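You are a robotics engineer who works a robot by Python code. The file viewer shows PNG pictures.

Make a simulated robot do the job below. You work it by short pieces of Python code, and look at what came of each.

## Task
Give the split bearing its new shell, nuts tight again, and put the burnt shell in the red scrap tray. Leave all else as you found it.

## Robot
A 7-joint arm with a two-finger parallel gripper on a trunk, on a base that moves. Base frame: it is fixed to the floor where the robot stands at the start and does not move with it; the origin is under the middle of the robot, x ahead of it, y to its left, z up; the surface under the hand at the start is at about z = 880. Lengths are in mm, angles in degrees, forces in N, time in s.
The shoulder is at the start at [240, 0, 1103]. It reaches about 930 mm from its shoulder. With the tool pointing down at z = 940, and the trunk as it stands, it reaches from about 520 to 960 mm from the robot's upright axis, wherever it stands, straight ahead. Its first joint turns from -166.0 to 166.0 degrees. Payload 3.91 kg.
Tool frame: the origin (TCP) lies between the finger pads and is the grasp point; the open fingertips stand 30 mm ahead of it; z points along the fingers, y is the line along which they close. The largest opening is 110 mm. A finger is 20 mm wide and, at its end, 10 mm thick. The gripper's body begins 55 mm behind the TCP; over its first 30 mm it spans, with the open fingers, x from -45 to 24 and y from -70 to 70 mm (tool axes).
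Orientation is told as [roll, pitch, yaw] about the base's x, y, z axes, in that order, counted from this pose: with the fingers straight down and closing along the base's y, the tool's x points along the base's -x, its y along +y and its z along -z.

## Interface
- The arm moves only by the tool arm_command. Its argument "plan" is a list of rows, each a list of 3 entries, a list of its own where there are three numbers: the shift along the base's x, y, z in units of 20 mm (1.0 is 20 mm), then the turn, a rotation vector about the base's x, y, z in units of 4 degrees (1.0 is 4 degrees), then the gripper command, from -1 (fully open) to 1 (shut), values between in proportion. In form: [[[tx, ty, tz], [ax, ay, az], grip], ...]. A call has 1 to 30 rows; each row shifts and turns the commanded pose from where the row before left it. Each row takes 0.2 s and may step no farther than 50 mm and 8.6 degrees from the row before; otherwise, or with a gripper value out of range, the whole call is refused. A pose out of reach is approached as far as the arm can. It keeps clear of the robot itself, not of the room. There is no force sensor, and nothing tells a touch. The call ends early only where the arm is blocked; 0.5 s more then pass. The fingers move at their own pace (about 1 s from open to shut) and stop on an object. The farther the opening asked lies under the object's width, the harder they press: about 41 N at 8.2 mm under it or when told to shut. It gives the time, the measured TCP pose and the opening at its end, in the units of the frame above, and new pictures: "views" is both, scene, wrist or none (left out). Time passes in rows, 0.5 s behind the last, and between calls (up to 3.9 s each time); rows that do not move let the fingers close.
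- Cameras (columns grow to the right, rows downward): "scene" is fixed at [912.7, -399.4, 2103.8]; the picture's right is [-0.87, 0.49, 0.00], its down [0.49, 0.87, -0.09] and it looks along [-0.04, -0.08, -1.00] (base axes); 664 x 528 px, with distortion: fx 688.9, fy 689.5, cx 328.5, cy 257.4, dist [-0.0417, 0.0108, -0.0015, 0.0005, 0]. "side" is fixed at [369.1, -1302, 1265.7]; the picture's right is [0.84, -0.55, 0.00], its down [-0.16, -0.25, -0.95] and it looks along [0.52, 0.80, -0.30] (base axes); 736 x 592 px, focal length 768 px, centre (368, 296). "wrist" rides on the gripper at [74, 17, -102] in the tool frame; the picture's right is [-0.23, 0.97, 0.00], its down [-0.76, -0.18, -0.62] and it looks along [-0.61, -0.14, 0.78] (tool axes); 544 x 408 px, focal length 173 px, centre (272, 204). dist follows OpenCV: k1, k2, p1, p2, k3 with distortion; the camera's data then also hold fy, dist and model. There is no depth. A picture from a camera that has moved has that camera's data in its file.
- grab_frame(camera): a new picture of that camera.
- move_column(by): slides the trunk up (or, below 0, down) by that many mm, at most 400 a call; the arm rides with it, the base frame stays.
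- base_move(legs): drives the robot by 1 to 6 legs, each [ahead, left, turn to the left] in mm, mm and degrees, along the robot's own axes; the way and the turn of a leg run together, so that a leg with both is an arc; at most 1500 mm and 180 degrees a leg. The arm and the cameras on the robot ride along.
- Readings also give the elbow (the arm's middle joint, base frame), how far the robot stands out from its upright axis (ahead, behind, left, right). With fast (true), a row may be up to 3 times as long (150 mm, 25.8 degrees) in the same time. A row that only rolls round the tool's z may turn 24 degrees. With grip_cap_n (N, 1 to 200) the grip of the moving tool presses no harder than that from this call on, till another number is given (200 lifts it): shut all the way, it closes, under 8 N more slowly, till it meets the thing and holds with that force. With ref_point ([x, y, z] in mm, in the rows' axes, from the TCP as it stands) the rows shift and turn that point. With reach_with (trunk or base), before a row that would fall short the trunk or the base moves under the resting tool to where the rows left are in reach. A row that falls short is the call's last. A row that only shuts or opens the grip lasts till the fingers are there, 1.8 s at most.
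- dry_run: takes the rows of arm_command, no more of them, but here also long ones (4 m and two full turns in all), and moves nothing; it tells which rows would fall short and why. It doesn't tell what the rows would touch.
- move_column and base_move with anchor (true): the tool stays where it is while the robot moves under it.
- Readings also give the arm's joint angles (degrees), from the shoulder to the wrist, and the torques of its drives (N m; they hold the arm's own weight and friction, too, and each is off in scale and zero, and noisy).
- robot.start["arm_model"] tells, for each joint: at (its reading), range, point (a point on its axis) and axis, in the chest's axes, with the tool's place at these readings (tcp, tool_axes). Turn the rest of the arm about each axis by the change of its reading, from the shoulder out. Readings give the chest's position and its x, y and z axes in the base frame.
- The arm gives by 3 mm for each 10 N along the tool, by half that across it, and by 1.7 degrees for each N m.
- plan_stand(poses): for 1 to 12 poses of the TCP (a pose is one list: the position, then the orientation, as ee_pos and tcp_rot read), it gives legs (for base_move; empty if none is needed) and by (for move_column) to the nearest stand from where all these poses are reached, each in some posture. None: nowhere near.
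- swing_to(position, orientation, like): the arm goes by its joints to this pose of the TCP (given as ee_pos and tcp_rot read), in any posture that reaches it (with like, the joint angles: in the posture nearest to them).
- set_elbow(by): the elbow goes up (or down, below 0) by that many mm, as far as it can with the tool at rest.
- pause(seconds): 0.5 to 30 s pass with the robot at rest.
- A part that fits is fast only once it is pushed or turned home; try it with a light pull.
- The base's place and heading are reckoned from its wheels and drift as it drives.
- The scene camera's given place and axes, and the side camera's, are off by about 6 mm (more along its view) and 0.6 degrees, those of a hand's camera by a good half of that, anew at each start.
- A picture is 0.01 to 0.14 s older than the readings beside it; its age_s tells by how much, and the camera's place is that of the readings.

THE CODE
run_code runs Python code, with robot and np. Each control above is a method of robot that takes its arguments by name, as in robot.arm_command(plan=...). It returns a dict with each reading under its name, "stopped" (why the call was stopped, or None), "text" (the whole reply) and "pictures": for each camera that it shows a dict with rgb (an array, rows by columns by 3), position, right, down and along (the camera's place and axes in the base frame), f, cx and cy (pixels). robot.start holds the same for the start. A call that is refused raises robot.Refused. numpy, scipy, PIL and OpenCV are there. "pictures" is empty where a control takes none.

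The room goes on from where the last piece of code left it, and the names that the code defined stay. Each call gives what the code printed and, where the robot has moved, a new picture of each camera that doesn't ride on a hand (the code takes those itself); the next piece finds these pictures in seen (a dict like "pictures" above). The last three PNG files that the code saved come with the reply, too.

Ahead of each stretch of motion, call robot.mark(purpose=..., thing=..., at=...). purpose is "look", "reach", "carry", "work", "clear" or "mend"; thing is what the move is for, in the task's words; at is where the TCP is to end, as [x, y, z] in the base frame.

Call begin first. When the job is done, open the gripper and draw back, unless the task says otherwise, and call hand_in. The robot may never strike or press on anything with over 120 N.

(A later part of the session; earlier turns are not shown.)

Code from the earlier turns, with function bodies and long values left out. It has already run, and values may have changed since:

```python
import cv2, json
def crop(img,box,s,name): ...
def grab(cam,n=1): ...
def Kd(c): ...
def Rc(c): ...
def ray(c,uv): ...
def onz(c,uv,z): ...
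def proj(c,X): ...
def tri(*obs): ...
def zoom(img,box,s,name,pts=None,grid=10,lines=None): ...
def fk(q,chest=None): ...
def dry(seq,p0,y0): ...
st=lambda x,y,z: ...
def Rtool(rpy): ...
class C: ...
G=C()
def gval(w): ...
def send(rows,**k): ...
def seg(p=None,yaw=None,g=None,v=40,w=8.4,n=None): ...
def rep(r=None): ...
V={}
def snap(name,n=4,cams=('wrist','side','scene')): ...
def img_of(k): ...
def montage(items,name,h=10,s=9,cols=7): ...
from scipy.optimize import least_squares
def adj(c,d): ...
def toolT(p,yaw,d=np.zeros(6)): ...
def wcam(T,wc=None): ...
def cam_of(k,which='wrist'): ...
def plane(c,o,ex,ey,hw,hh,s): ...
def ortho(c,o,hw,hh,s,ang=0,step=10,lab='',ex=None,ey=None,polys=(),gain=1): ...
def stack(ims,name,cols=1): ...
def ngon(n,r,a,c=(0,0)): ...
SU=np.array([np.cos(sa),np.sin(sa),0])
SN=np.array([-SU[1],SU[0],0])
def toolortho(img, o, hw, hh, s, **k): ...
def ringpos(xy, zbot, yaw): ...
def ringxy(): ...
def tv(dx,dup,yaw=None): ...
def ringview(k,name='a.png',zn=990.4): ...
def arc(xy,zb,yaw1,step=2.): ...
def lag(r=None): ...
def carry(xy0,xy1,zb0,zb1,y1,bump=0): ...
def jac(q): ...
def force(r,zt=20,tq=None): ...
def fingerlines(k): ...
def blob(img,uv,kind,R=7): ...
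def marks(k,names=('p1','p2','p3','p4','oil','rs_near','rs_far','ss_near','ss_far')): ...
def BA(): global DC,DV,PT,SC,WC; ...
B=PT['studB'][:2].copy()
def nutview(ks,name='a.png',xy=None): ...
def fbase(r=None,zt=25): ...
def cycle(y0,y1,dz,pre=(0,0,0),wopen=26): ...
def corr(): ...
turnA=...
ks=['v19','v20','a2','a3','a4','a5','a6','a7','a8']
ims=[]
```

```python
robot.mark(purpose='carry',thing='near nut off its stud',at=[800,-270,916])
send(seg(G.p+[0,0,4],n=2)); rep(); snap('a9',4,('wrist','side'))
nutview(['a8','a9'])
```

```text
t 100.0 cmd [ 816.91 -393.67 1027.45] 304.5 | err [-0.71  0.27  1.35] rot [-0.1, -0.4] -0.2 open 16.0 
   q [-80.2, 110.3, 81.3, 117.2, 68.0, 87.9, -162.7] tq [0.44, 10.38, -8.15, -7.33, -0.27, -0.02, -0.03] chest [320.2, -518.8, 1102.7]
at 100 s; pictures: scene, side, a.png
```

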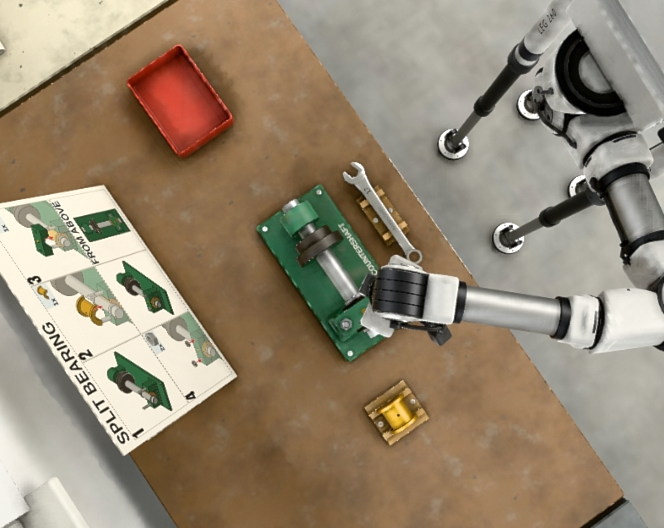

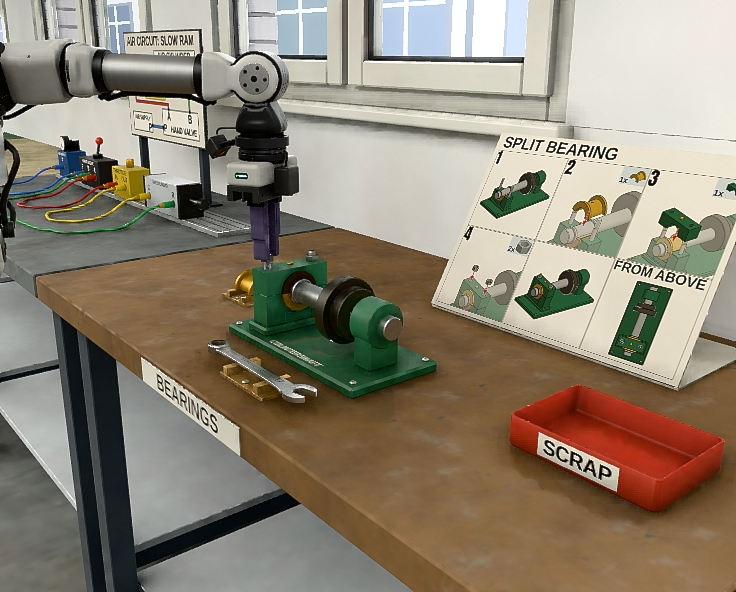

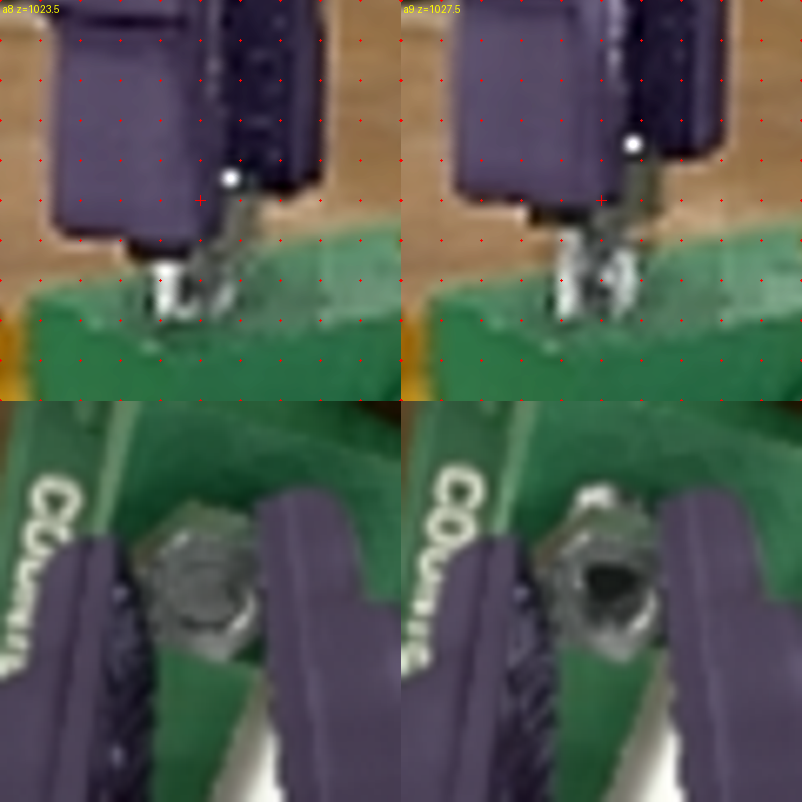

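```python
def hp(a):
    g=cv2.cvtColor(a,cv2.COLOR_RGB2GRAY).astype(np.float32); return cv2.GaussianBlur(g,(0,0),1.2)-cv2.GaussianBlur(g,(0,0),10)
def zscan(k1,k2,xy,hw,zs):
    c1,c2=cam_of(k1),cam_of(k2);o=[]
    for z in zs:
        a=hp(plane(c1,[xy[0],xy[1],z],[1,0,0],[0,1,0],hw,hw,1));b=hp(plane(c2,[xy[0],xy[1],z],[1,0,0],[0,1,0],hw,hw,1))
        o.append(np.corrcoef(a.ravel(),b.ravel())[0,1])
    o=np.array(o); return zs[o.argmax()],round(o.max(),2)
zs=np.arange(872,890,.25)
for a,b,xy in (('v1','v7',(745,-290)),('v1','v3',(745,-290)),('v17','v7',(745,-290)),('v17','v3',(760,-270)),('v17','v10',(735,-330)),('v1','v13',(780,-250)),('v17','v13',(790,-260)),('v13','v15',(975,-350))):
    print(a,b,zscan(a,b,xy,35,zs))
stack([ortho(cam_of('side'),np.array([734.3,-521.2,885])+SN*23,60,15,10,ex=-SU,ey=[0,0,1],lab='rest',step=5)],'a.png')
```

```text
v1 v7 (np.float64(882.25), np.float64(0.95))
v1 v3 (np.float64(880.75), np.float64(0.89))
v17 v7 (np.float64(872.75), np.float64(0.82))
v17 v3 (np.float64(880.75), np.float64(0.89))
v17 v10 (np.float64(872.0), np.float64(0.11))
v1 v13 (np.float64(880.25), np.float64(0.73))
v17 v13 (np.float64(881.0), np.float64(0.71))
v13 v15 (np.float64(884.0), np.float64(0.05))
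at 100 s; pictures: a.png
```

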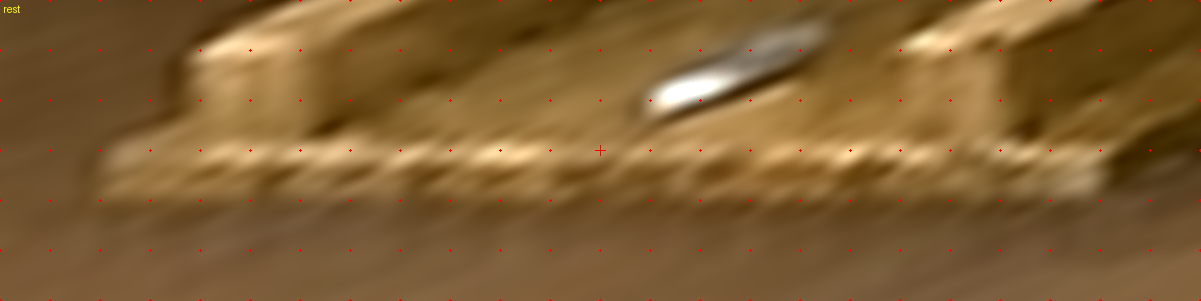

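```python
G.p=G.p+[-0.5,0.1,0.8]
NA=np.array([735.,-310])
robot.mark(purpose='carry',thing='near nut to the table',at=[735,-310,914.6])
rows=seg(G.p+[0,0,14],n=1)+seg([795,-372,1046],270,w=24,n=2)+seg([748,-323,1010],205,w=24,n=3)+seg([735,-310,965],184.5,n=2)+seg([735,-310,924],n=2)+seg([735,-310,914.6],n=3)
send(rows,fast=True); rep(); snap('n1',4)
def sidez(k,o,hw=25,s=12,gain=1.3): 
    return ortho(cam_of(k,'side'),o,hw,hw,s,ex=Rc(DC)[0],ey=[0,0,1],step=5,lab=k,gain=gain)
stack([sidez('n1',[735,-310,890]),toolortho(V['n1']['wrist']['rgb'],[0,0,25.5],25,25,12,step=5,gain=1.3,polys=[ngon(6,9.4,0)])],'a.png',2)
```

```text
t 102.9 cmd [ 735.  -310.   914.6] 184.5 | err [-0.5 -0.5  1.5] rot [0.1, 0.0] -0.1 open 16.0 
   q [-97.8, 89.1, 86.4, 128.2, 88.4, 93.4, -35.1] tq [0.96, 9.91, -7.74, -3.14, -0.01, -0.22, 0.0] chest [320.6, -517.4, 1102.0]
at 103 s; pictures: scene, side, a.png
```

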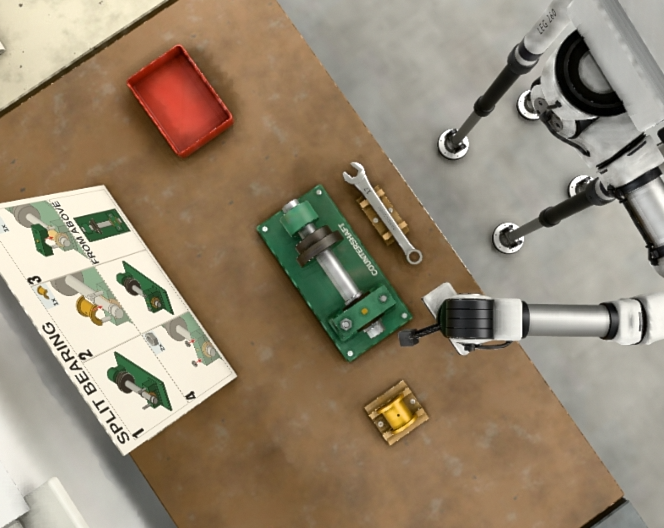

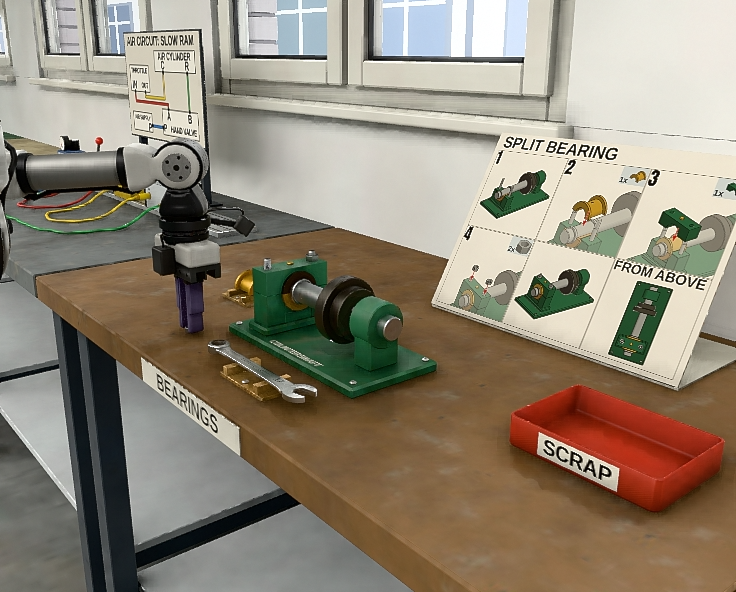

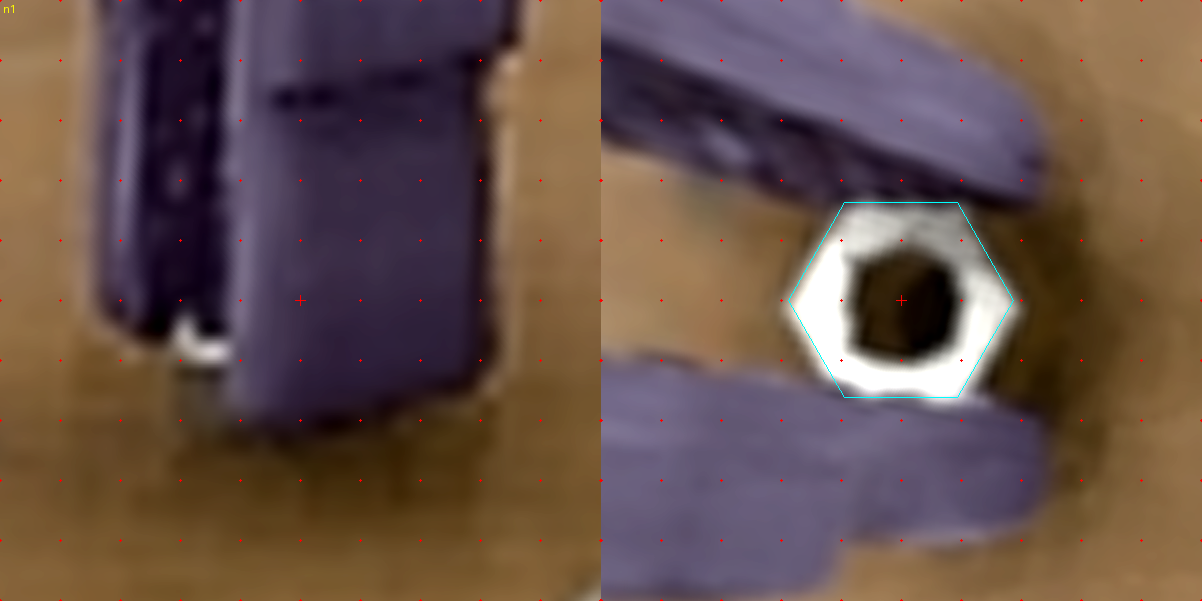

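```python
send(seg(G.p+[0,0,-0.8],n=1)+seg(g=26))
robot.mark(purpose='reach',thing='far nut',at=[B[0],B[1],1013.7])
rows=seg([735,-310,945],n=1)+seg([755,-320,1030],150,w=24,n=3)+seg([815,-350,1052],90,w=24,n=3)+seg([880,-382,1048],25,w=24,n=3)+seg([B[0],B[1],1030],4.5,n=2)
send(rows,fast=True); rep(); snap('v21',6)
def posefit(k,extra={},use=None,verbose=True):
    ob=dict(marks(k) if use is None else marks(k,use),**extra); v=V[k]; rr=v['r']
    e=np.r_[np.array(rr['ee_pos'])-v['p'],rr['tcp_rot'][:2],(rr['tcp_rot'][2]-v['yaw']+180)%360-180]
    def res(d):
        c=wcam(toolT(v['p'],v['yaw'],d)); r=[(proj(c,PT[n])-uv)/.3 for n,uv in ob.items()]
        return np.r_[np.ravel(r),(d-e*[1,1,1,.5,.5,.5])/[.6,.6,.6,.15,.15,.15]]
    s=least_squares(res,np.zeros(6),loss='soft_l1'); DV[k]=s.x
    if verbose: print(k,'offset',s.x,'reading',e,list(ob),(res(s.x)[:-6]*.3).round(1))
    return s.x
posefit('v21')
zoom(V['v21']['side'],(255,215,355,285),12,'a.png',lines=fingerlines('v21'))
stack([ortho(cam_of('v21'),[B[0],B[1],990.6],30,25,14,step=5,polys=[ngon(6,9.4,4.5)])],'b.png')
zoom(V['v21']['wrist'],(0,0,544,260),2.4,'c.png',grid=50)
```

```text
t 106.7 cmd [ 889.57 -386.62 1030.  ] 4.5 | err [ 1.13 -0.58 -0.2 ] rot [0.2, -0.2] -0.5 open 26.0 
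   q [-68.1, 99.4, 78.0, 102.7, 78.1, 99.4, 139.1] tq [0.31, 11.68, -9.13, -4.48, 0.04, -0.09, 0.07] chest [320.6, -517.5, 1102.2]
v21 offset [-0.05 -1.27 -0.17 -0.   -0.09 -0.28] reading [ 1.13 -0.58 -0.2   0.2  -0.2  -0.5 ] ['p1', 'p2', 'p4', 'oil', 'ss_far'] [-0.4  0.1  0.  -0.  -0.1 -0.1  0.1 -0.1  0.1  0. ]
at 107 s; pictures: scene, side, a.png, b.png, c.png
```

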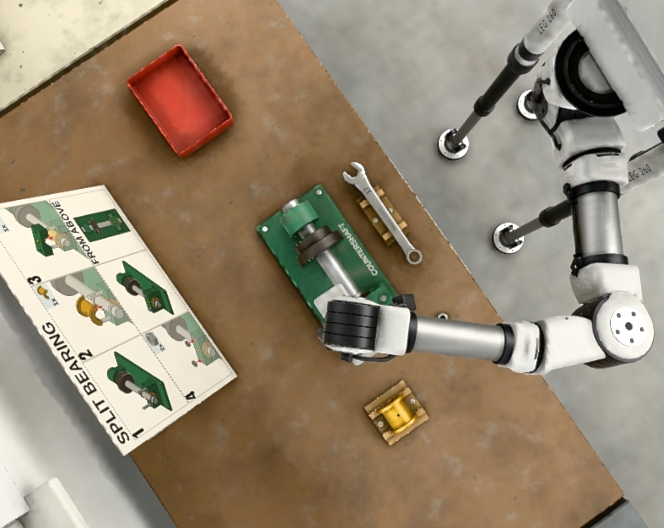

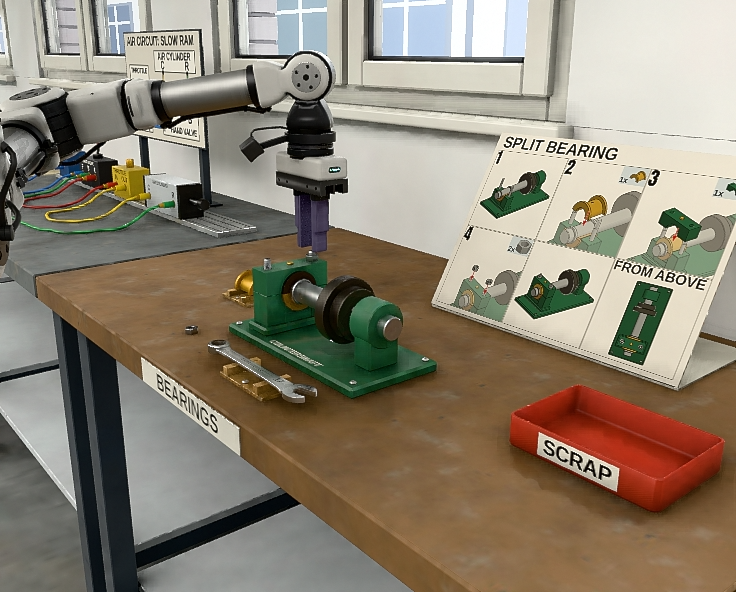

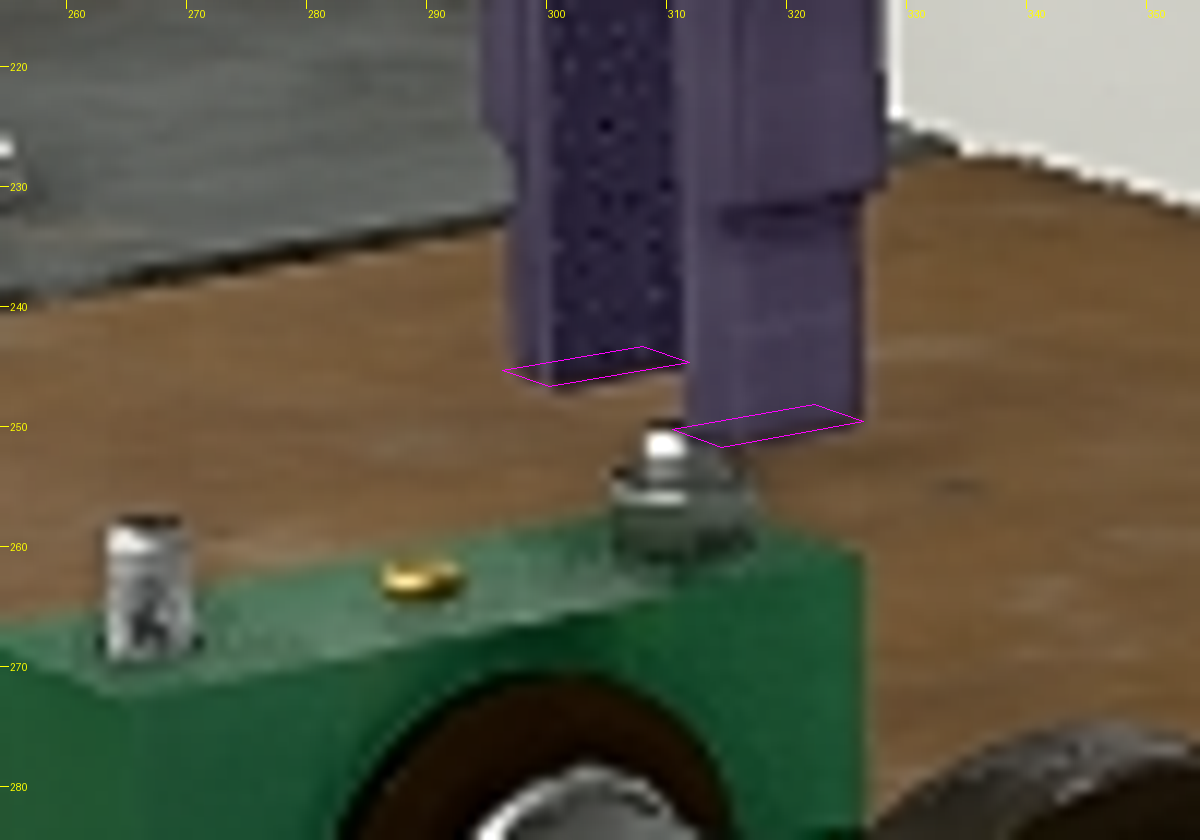

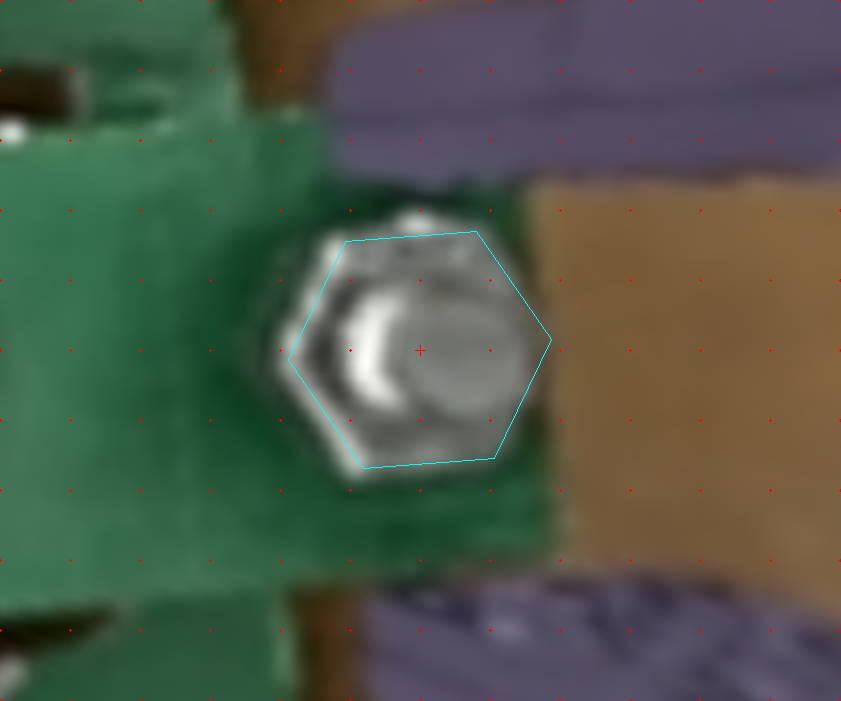

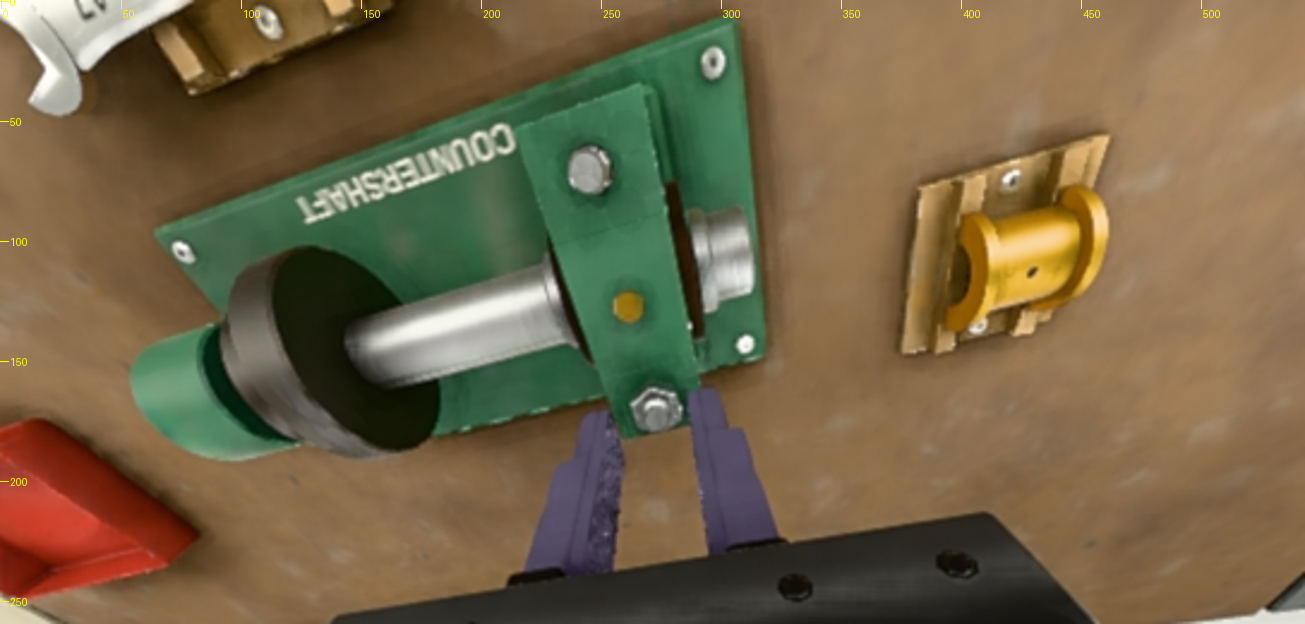

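```python
G.p=G.p+[0,-0.75,-0.2]
send(seg([B[0],B[1],1020],n=1)+seg([B[0],B[1],1013.7],n=2))
robot.mark(purpose='work',thing='unscrew the far nut',at=[B[0],B[1],1020])
send(seg(g=0)+seg(G.p+[0,0,1.25],304.5,w=23.9),fast=True); rep(); print(fbase()); snap('b1',4,('wrist','side'))
for i in (2,3,4,5):
    c=corr(); cycle(4.5,304.5,1.25,pre=(c[0],c[1],0)); snap('b%d'%i,4,('wrist','side'))
def nutstrip(ks,z=23.5,name='b.png'):
    stack([toolortho(V[k]['wrist']['rgb'],[0,0.55,z],16,12,12,step=4,gain=1.5,lab=k,polys=[ngon(6,9.4,0)]) for k in ks],name,3)
nutview(['b3','b4','b5']); nutstrip(['b1','b2','b3','b4','b5'])
```

```text
t 111.4 cmd [ 889.57 -386.62 1014.95] 304.5 | err [ 1.43 -0.18  0.35] rot [0.4, -0.2] 0.2 open 16.0 
   q [-69.9, 113.2, 90.8, 103.7, 67.8, 83.7, -157.4] tq [-0.77, 12.27, -7.36, -6.58, -0.06, 0.57, -0.04] chest [319.1, -518.6, 1105.0]
(array([-2.42,  1.62]), np.float64(7.4271424982925595e-06))
t 118.3 cmd [ 889.81 -386.78 1016.2 ] err [-0.51 -0.12  1.4 ] yaw err -0.2 open 16.0 F [-2.76  0.47] M 0.02 q7 -157.8 tq [12.45, -7.85, -5.55]
t 125.1 cmd [ 890.09 -386.83 1017.45] err [-0.49 -0.27  1.05] yaw err -0.1 open 16.0 F [-2.65  0.57] M 0.03 q7 -158.1 tq [11.54, -7.53, -5.63]
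t 132.0 cmd [ 890.36 -386.89 1018.7 ] err [-1.16 -0.71  0.9 ] yaw err -0.1 open 16.0 F [-2.39  0.71] M -0.01 q7 -157.3 tq [11.65, -7.37, -6.23]
t 138.9 cmd [ 890.59 -386.96 1019.95] err [-0.49  1.46  0.45] yaw err -0.1 open 16.0 F [0.63 1.47] M 0.02 q7 -157.3 tq [12.07, -8.16, -7.41]
at 139 s; pictures: scene, side, a.png, b.png
```

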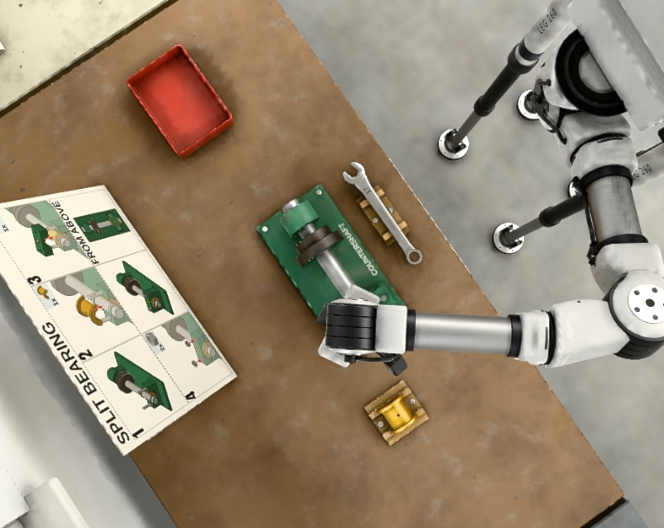

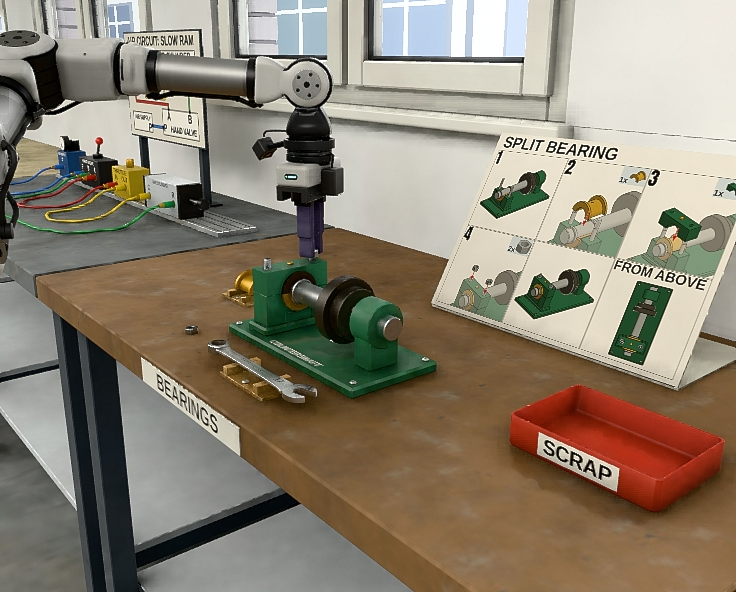

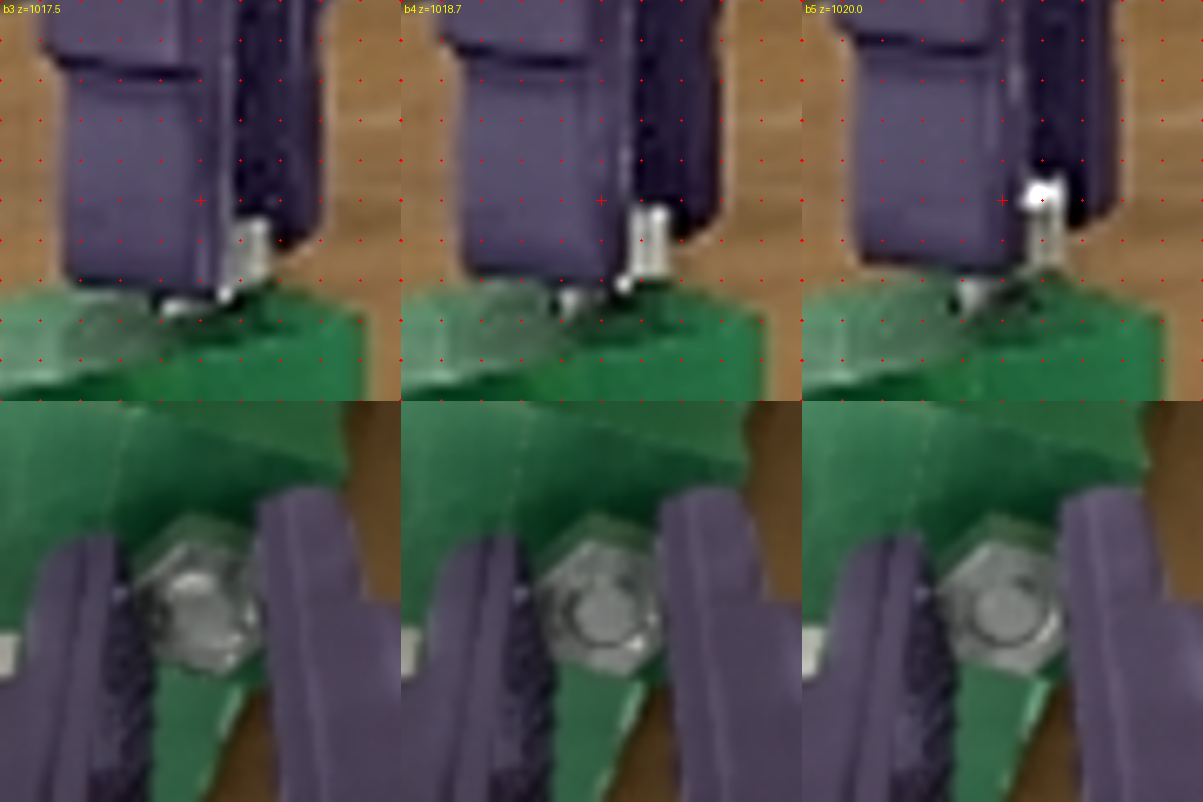

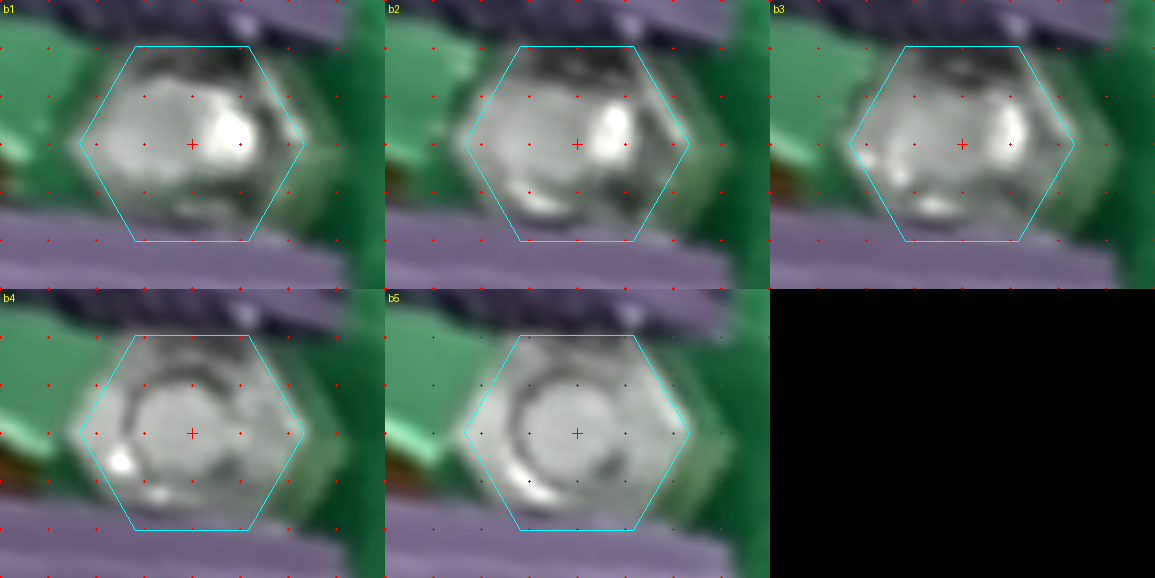

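```python
NB=np.array([732.,-262])
robot.mark(purpose='carry',thing='far nut to the table',at=[732,-262,912.5])
send(seg(G.p+[0,0,3.5],n=2)); rep(); snap('b6',4,('wrist','side')); nutview(['b5','b6'])
```

```text
t 139.7 cmd [ 890.59 -386.96 1023.45] 304.5 | err [-1.79  0.86  2.65] rot [0.1, -0.1] -0.1 open 16.0 
   q [-69.9, 112.2, 88.8, 103.0, 68.1, 86.1, -157.2] tq [0.45, 11.37, -8.16, -6.72, 0.22, -0.19, -0.07] chest [320.2, -519.1, 1105.0]
at 140 s; pictures: scene, side, a.png
```

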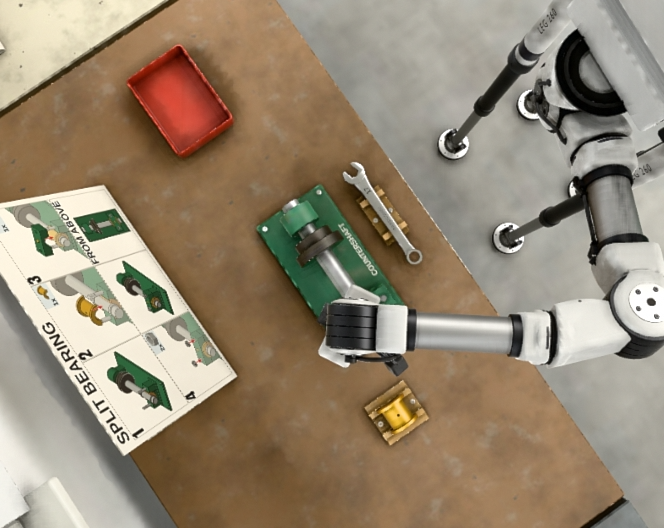

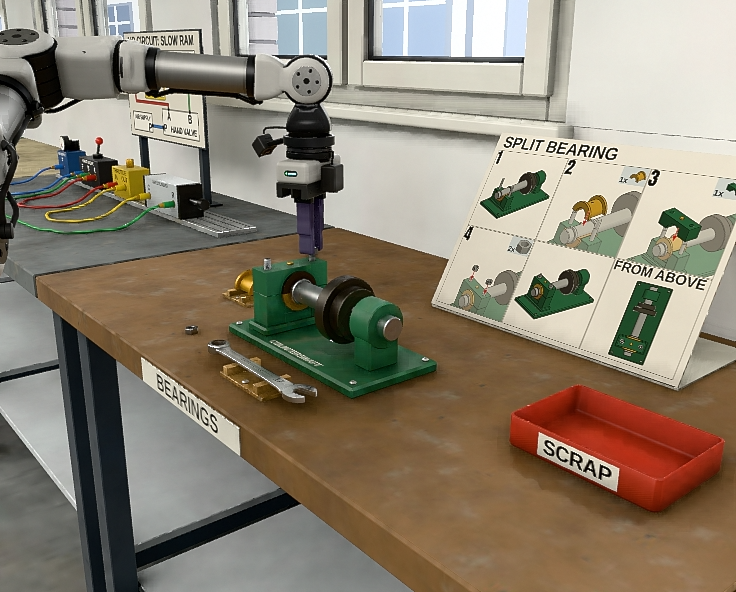

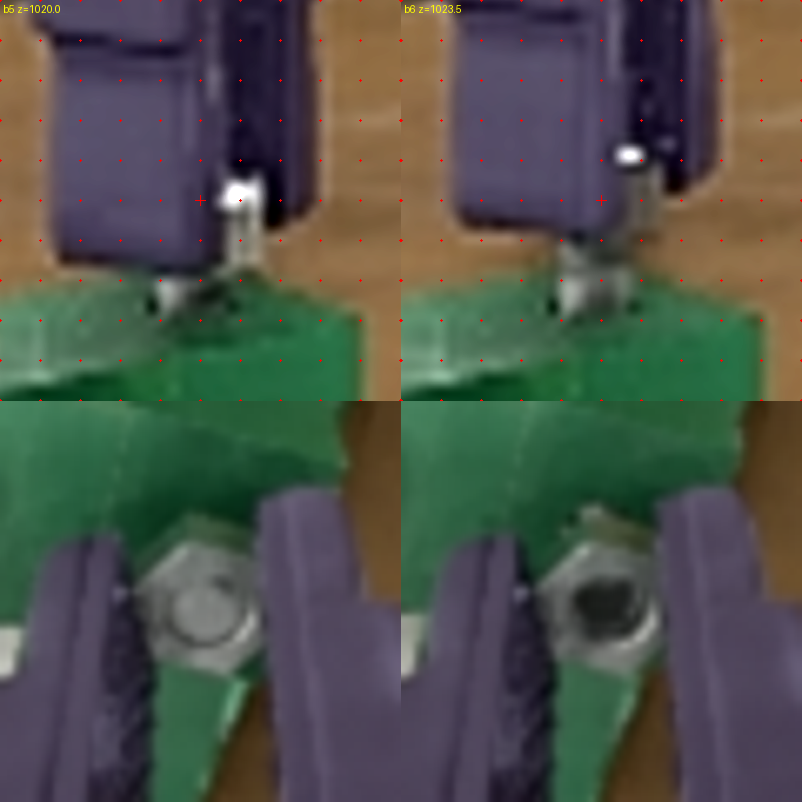

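```python
G.p=G.p+[-1.0,0.5,1.5]
rows=seg(G.p+[0,0,16],n=1)+seg([860,-360,1046],275,w=24,n=2)+seg([760,-284,1015],205,w=24,n=4)+seg([732,-262,965],184.5,n=2)+seg([732,-262,922],n=2)+seg([732,-262,912.3],n=3)
send(rows,fast=True); rep(); snap('n2',4); posefit('n2')
stack([sidez('n2',[732,-262,890]),toolortho(V['n2']['wrist']['rgb'],[0,0.55,23],25,25,12,step=5,gain=1.3,polys=[ngon(6,9.4,0)])],'a.png',2)
U=np.r_[(PT['studB']-PT['studA'])[:2],0];U/=np.linalg.norm(U);Vv=np.array([-U[1],U[0],0]);UA=np.degrees(np.arctan2(U[1],U[0]));CEN=(PT['studA']+PT['studB'])/2;print(UA,CEN)
rect=lambda a,b:[(-a,-b),(a,-b),(a,b),(-a,b),(-a,-b)]
stack([ortho(cam_of(k),[CEN[0],CEN[1],982.3],62,32,8,ang=UA,lab=k,polys=[rect(51,18)]) for k in ('v21','v17')]+[ortho(cam_of('n2','scene'),[CEN[0],CEN[1],982.3],62,32,8,ang=UA,polys=[rect(51,18)])],'b.png')
```

```text
t 142.8 cmd [ 732.  -262.   912.3] 184.5 | err [-0.4  1.2 -1. ] rot [-0.1, 0.2] -0.2 open 16.0 
   q [-101.4, 89.0, 87.2, 123.2, 89.3, 92.7, -26.4] tq [0.62, 10.29, -7.89, -2.77, -0.26, -0.15, 0.0] chest [319.8, -518.7, 1103.0]
n2 offset [-0.41  0.08 -0.58 -0.09  0.08 -0.14] reading [-0.4  1.2 -1.  -0.1  0.2 -0.2] ['p1'] [0.1 0. ]
5.529848505198661 [ 852.87 -390.18  996.02]
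at 143 s; pictures: scene, side, a.png, b.png
```

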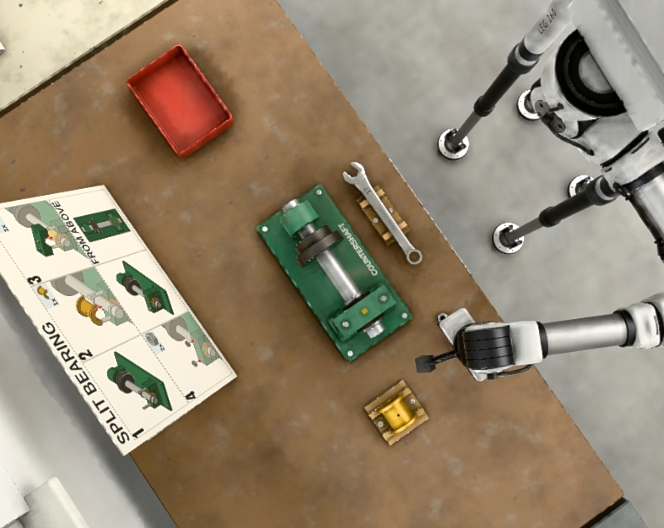

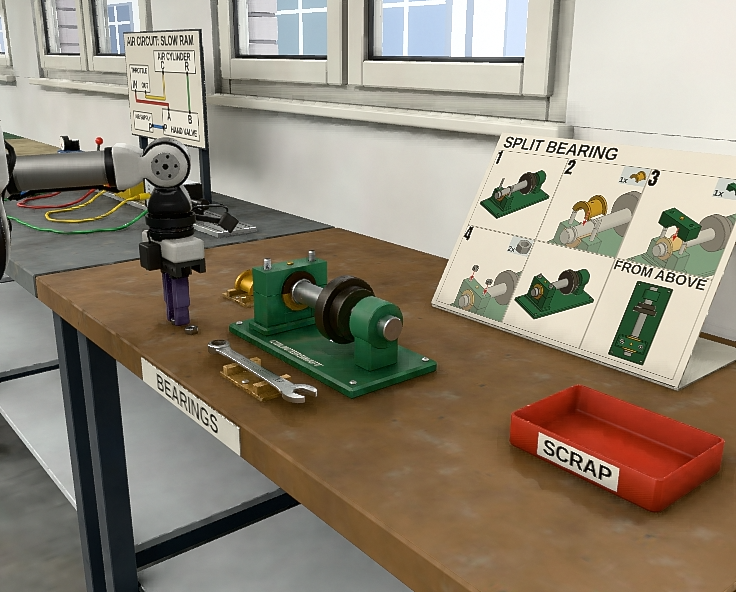

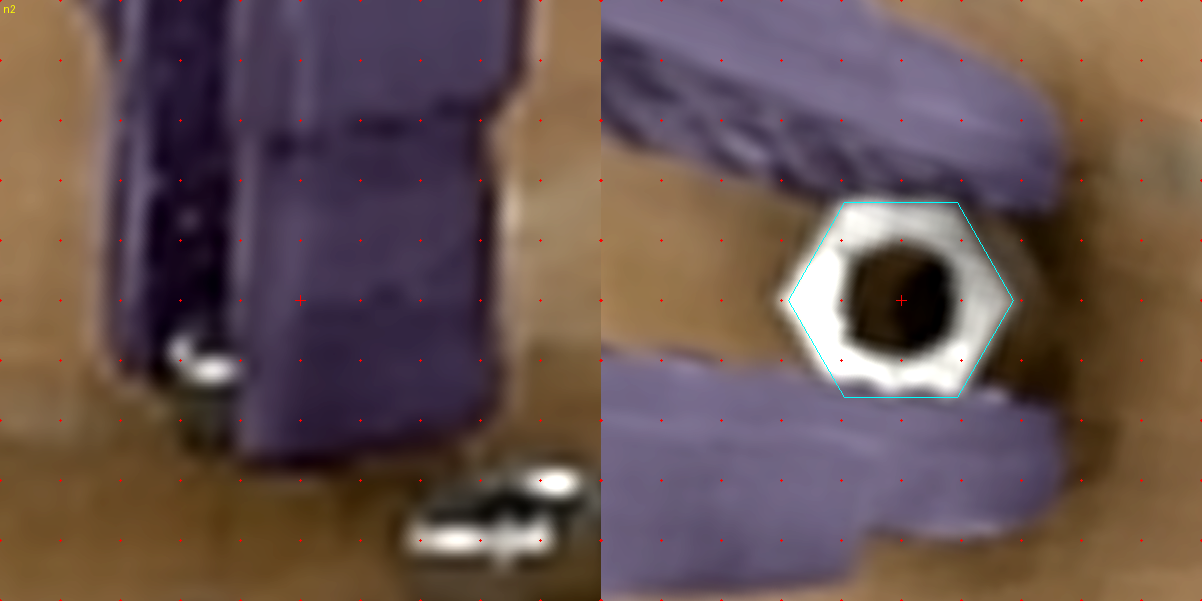

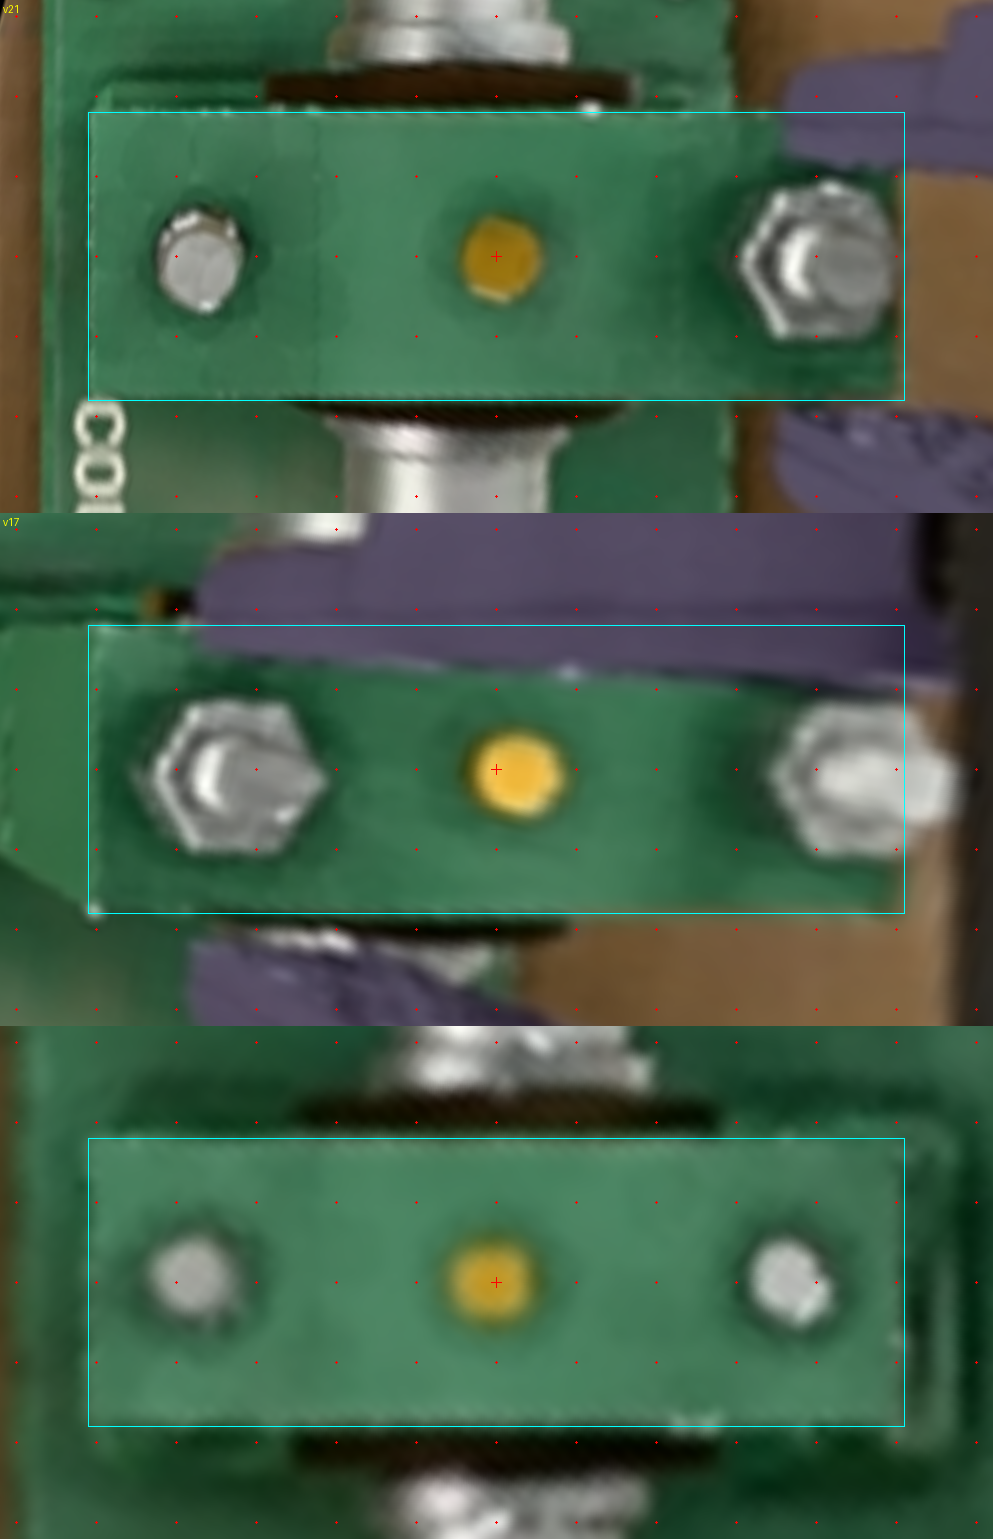

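```python
CAPY=UA+90; CAP=np.r_[CEN[:2]-0.2*U[:2],988.]
send(seg(g=26))
robot.mark(purpose='reach',thing='bearing cap',at=list(CAP))
rows=seg([732,-262,945],n=1)+seg([755,-290,1030],155,110,w=24,n=3)+seg([835,-372,1048],105,w=24,n=3)+seg([CAP[0],CAP[1],1022],CAPY,n=2)
send(rows,fast=True); rep(); snap('c0',6); posefit('c0')
stack([ortho(cam_of('c0'),[CEN[0],CEN[1],982.3],72,40,8,ang=UA,polys=[rect(50.5,18)]),toolortho(V['c0']['wrist']['rgb'],[0,0.55,39.7],40,72,4,polys=[rect(18,50.5)])],'a.png')
zoom(V['c0']['wrist'],(0,0,544,260),2.4,'c.png',grid=50)
```

```text
t 145.7 cmd [ 852.67 -390.19 1022.  ] 95.5 | err [ 1.33  1.59 -1.3 ] rot [0.1, 0.2] -0.4 open 110.5 
   q [-73.1, 99.1, 77.5, 110.3, 76.9, 98.4, 45.5] tq [0.73, 11.44, -8.24, -4.87, -0.08, -0.2, -0.1] chest [321.1, -518.5, 1100.6]
c0 offset [ 0.65  1.26 -1.96 -0.13  0.24 -0.1 ] reading [ 1.33  1.59 -1.3   0.1   0.2  -0.43] ['oil', 'ss_far'] [-0.  -0.   0.5 -0.4]
at 146 s; pictures: scene, side, a.png, c.png
```

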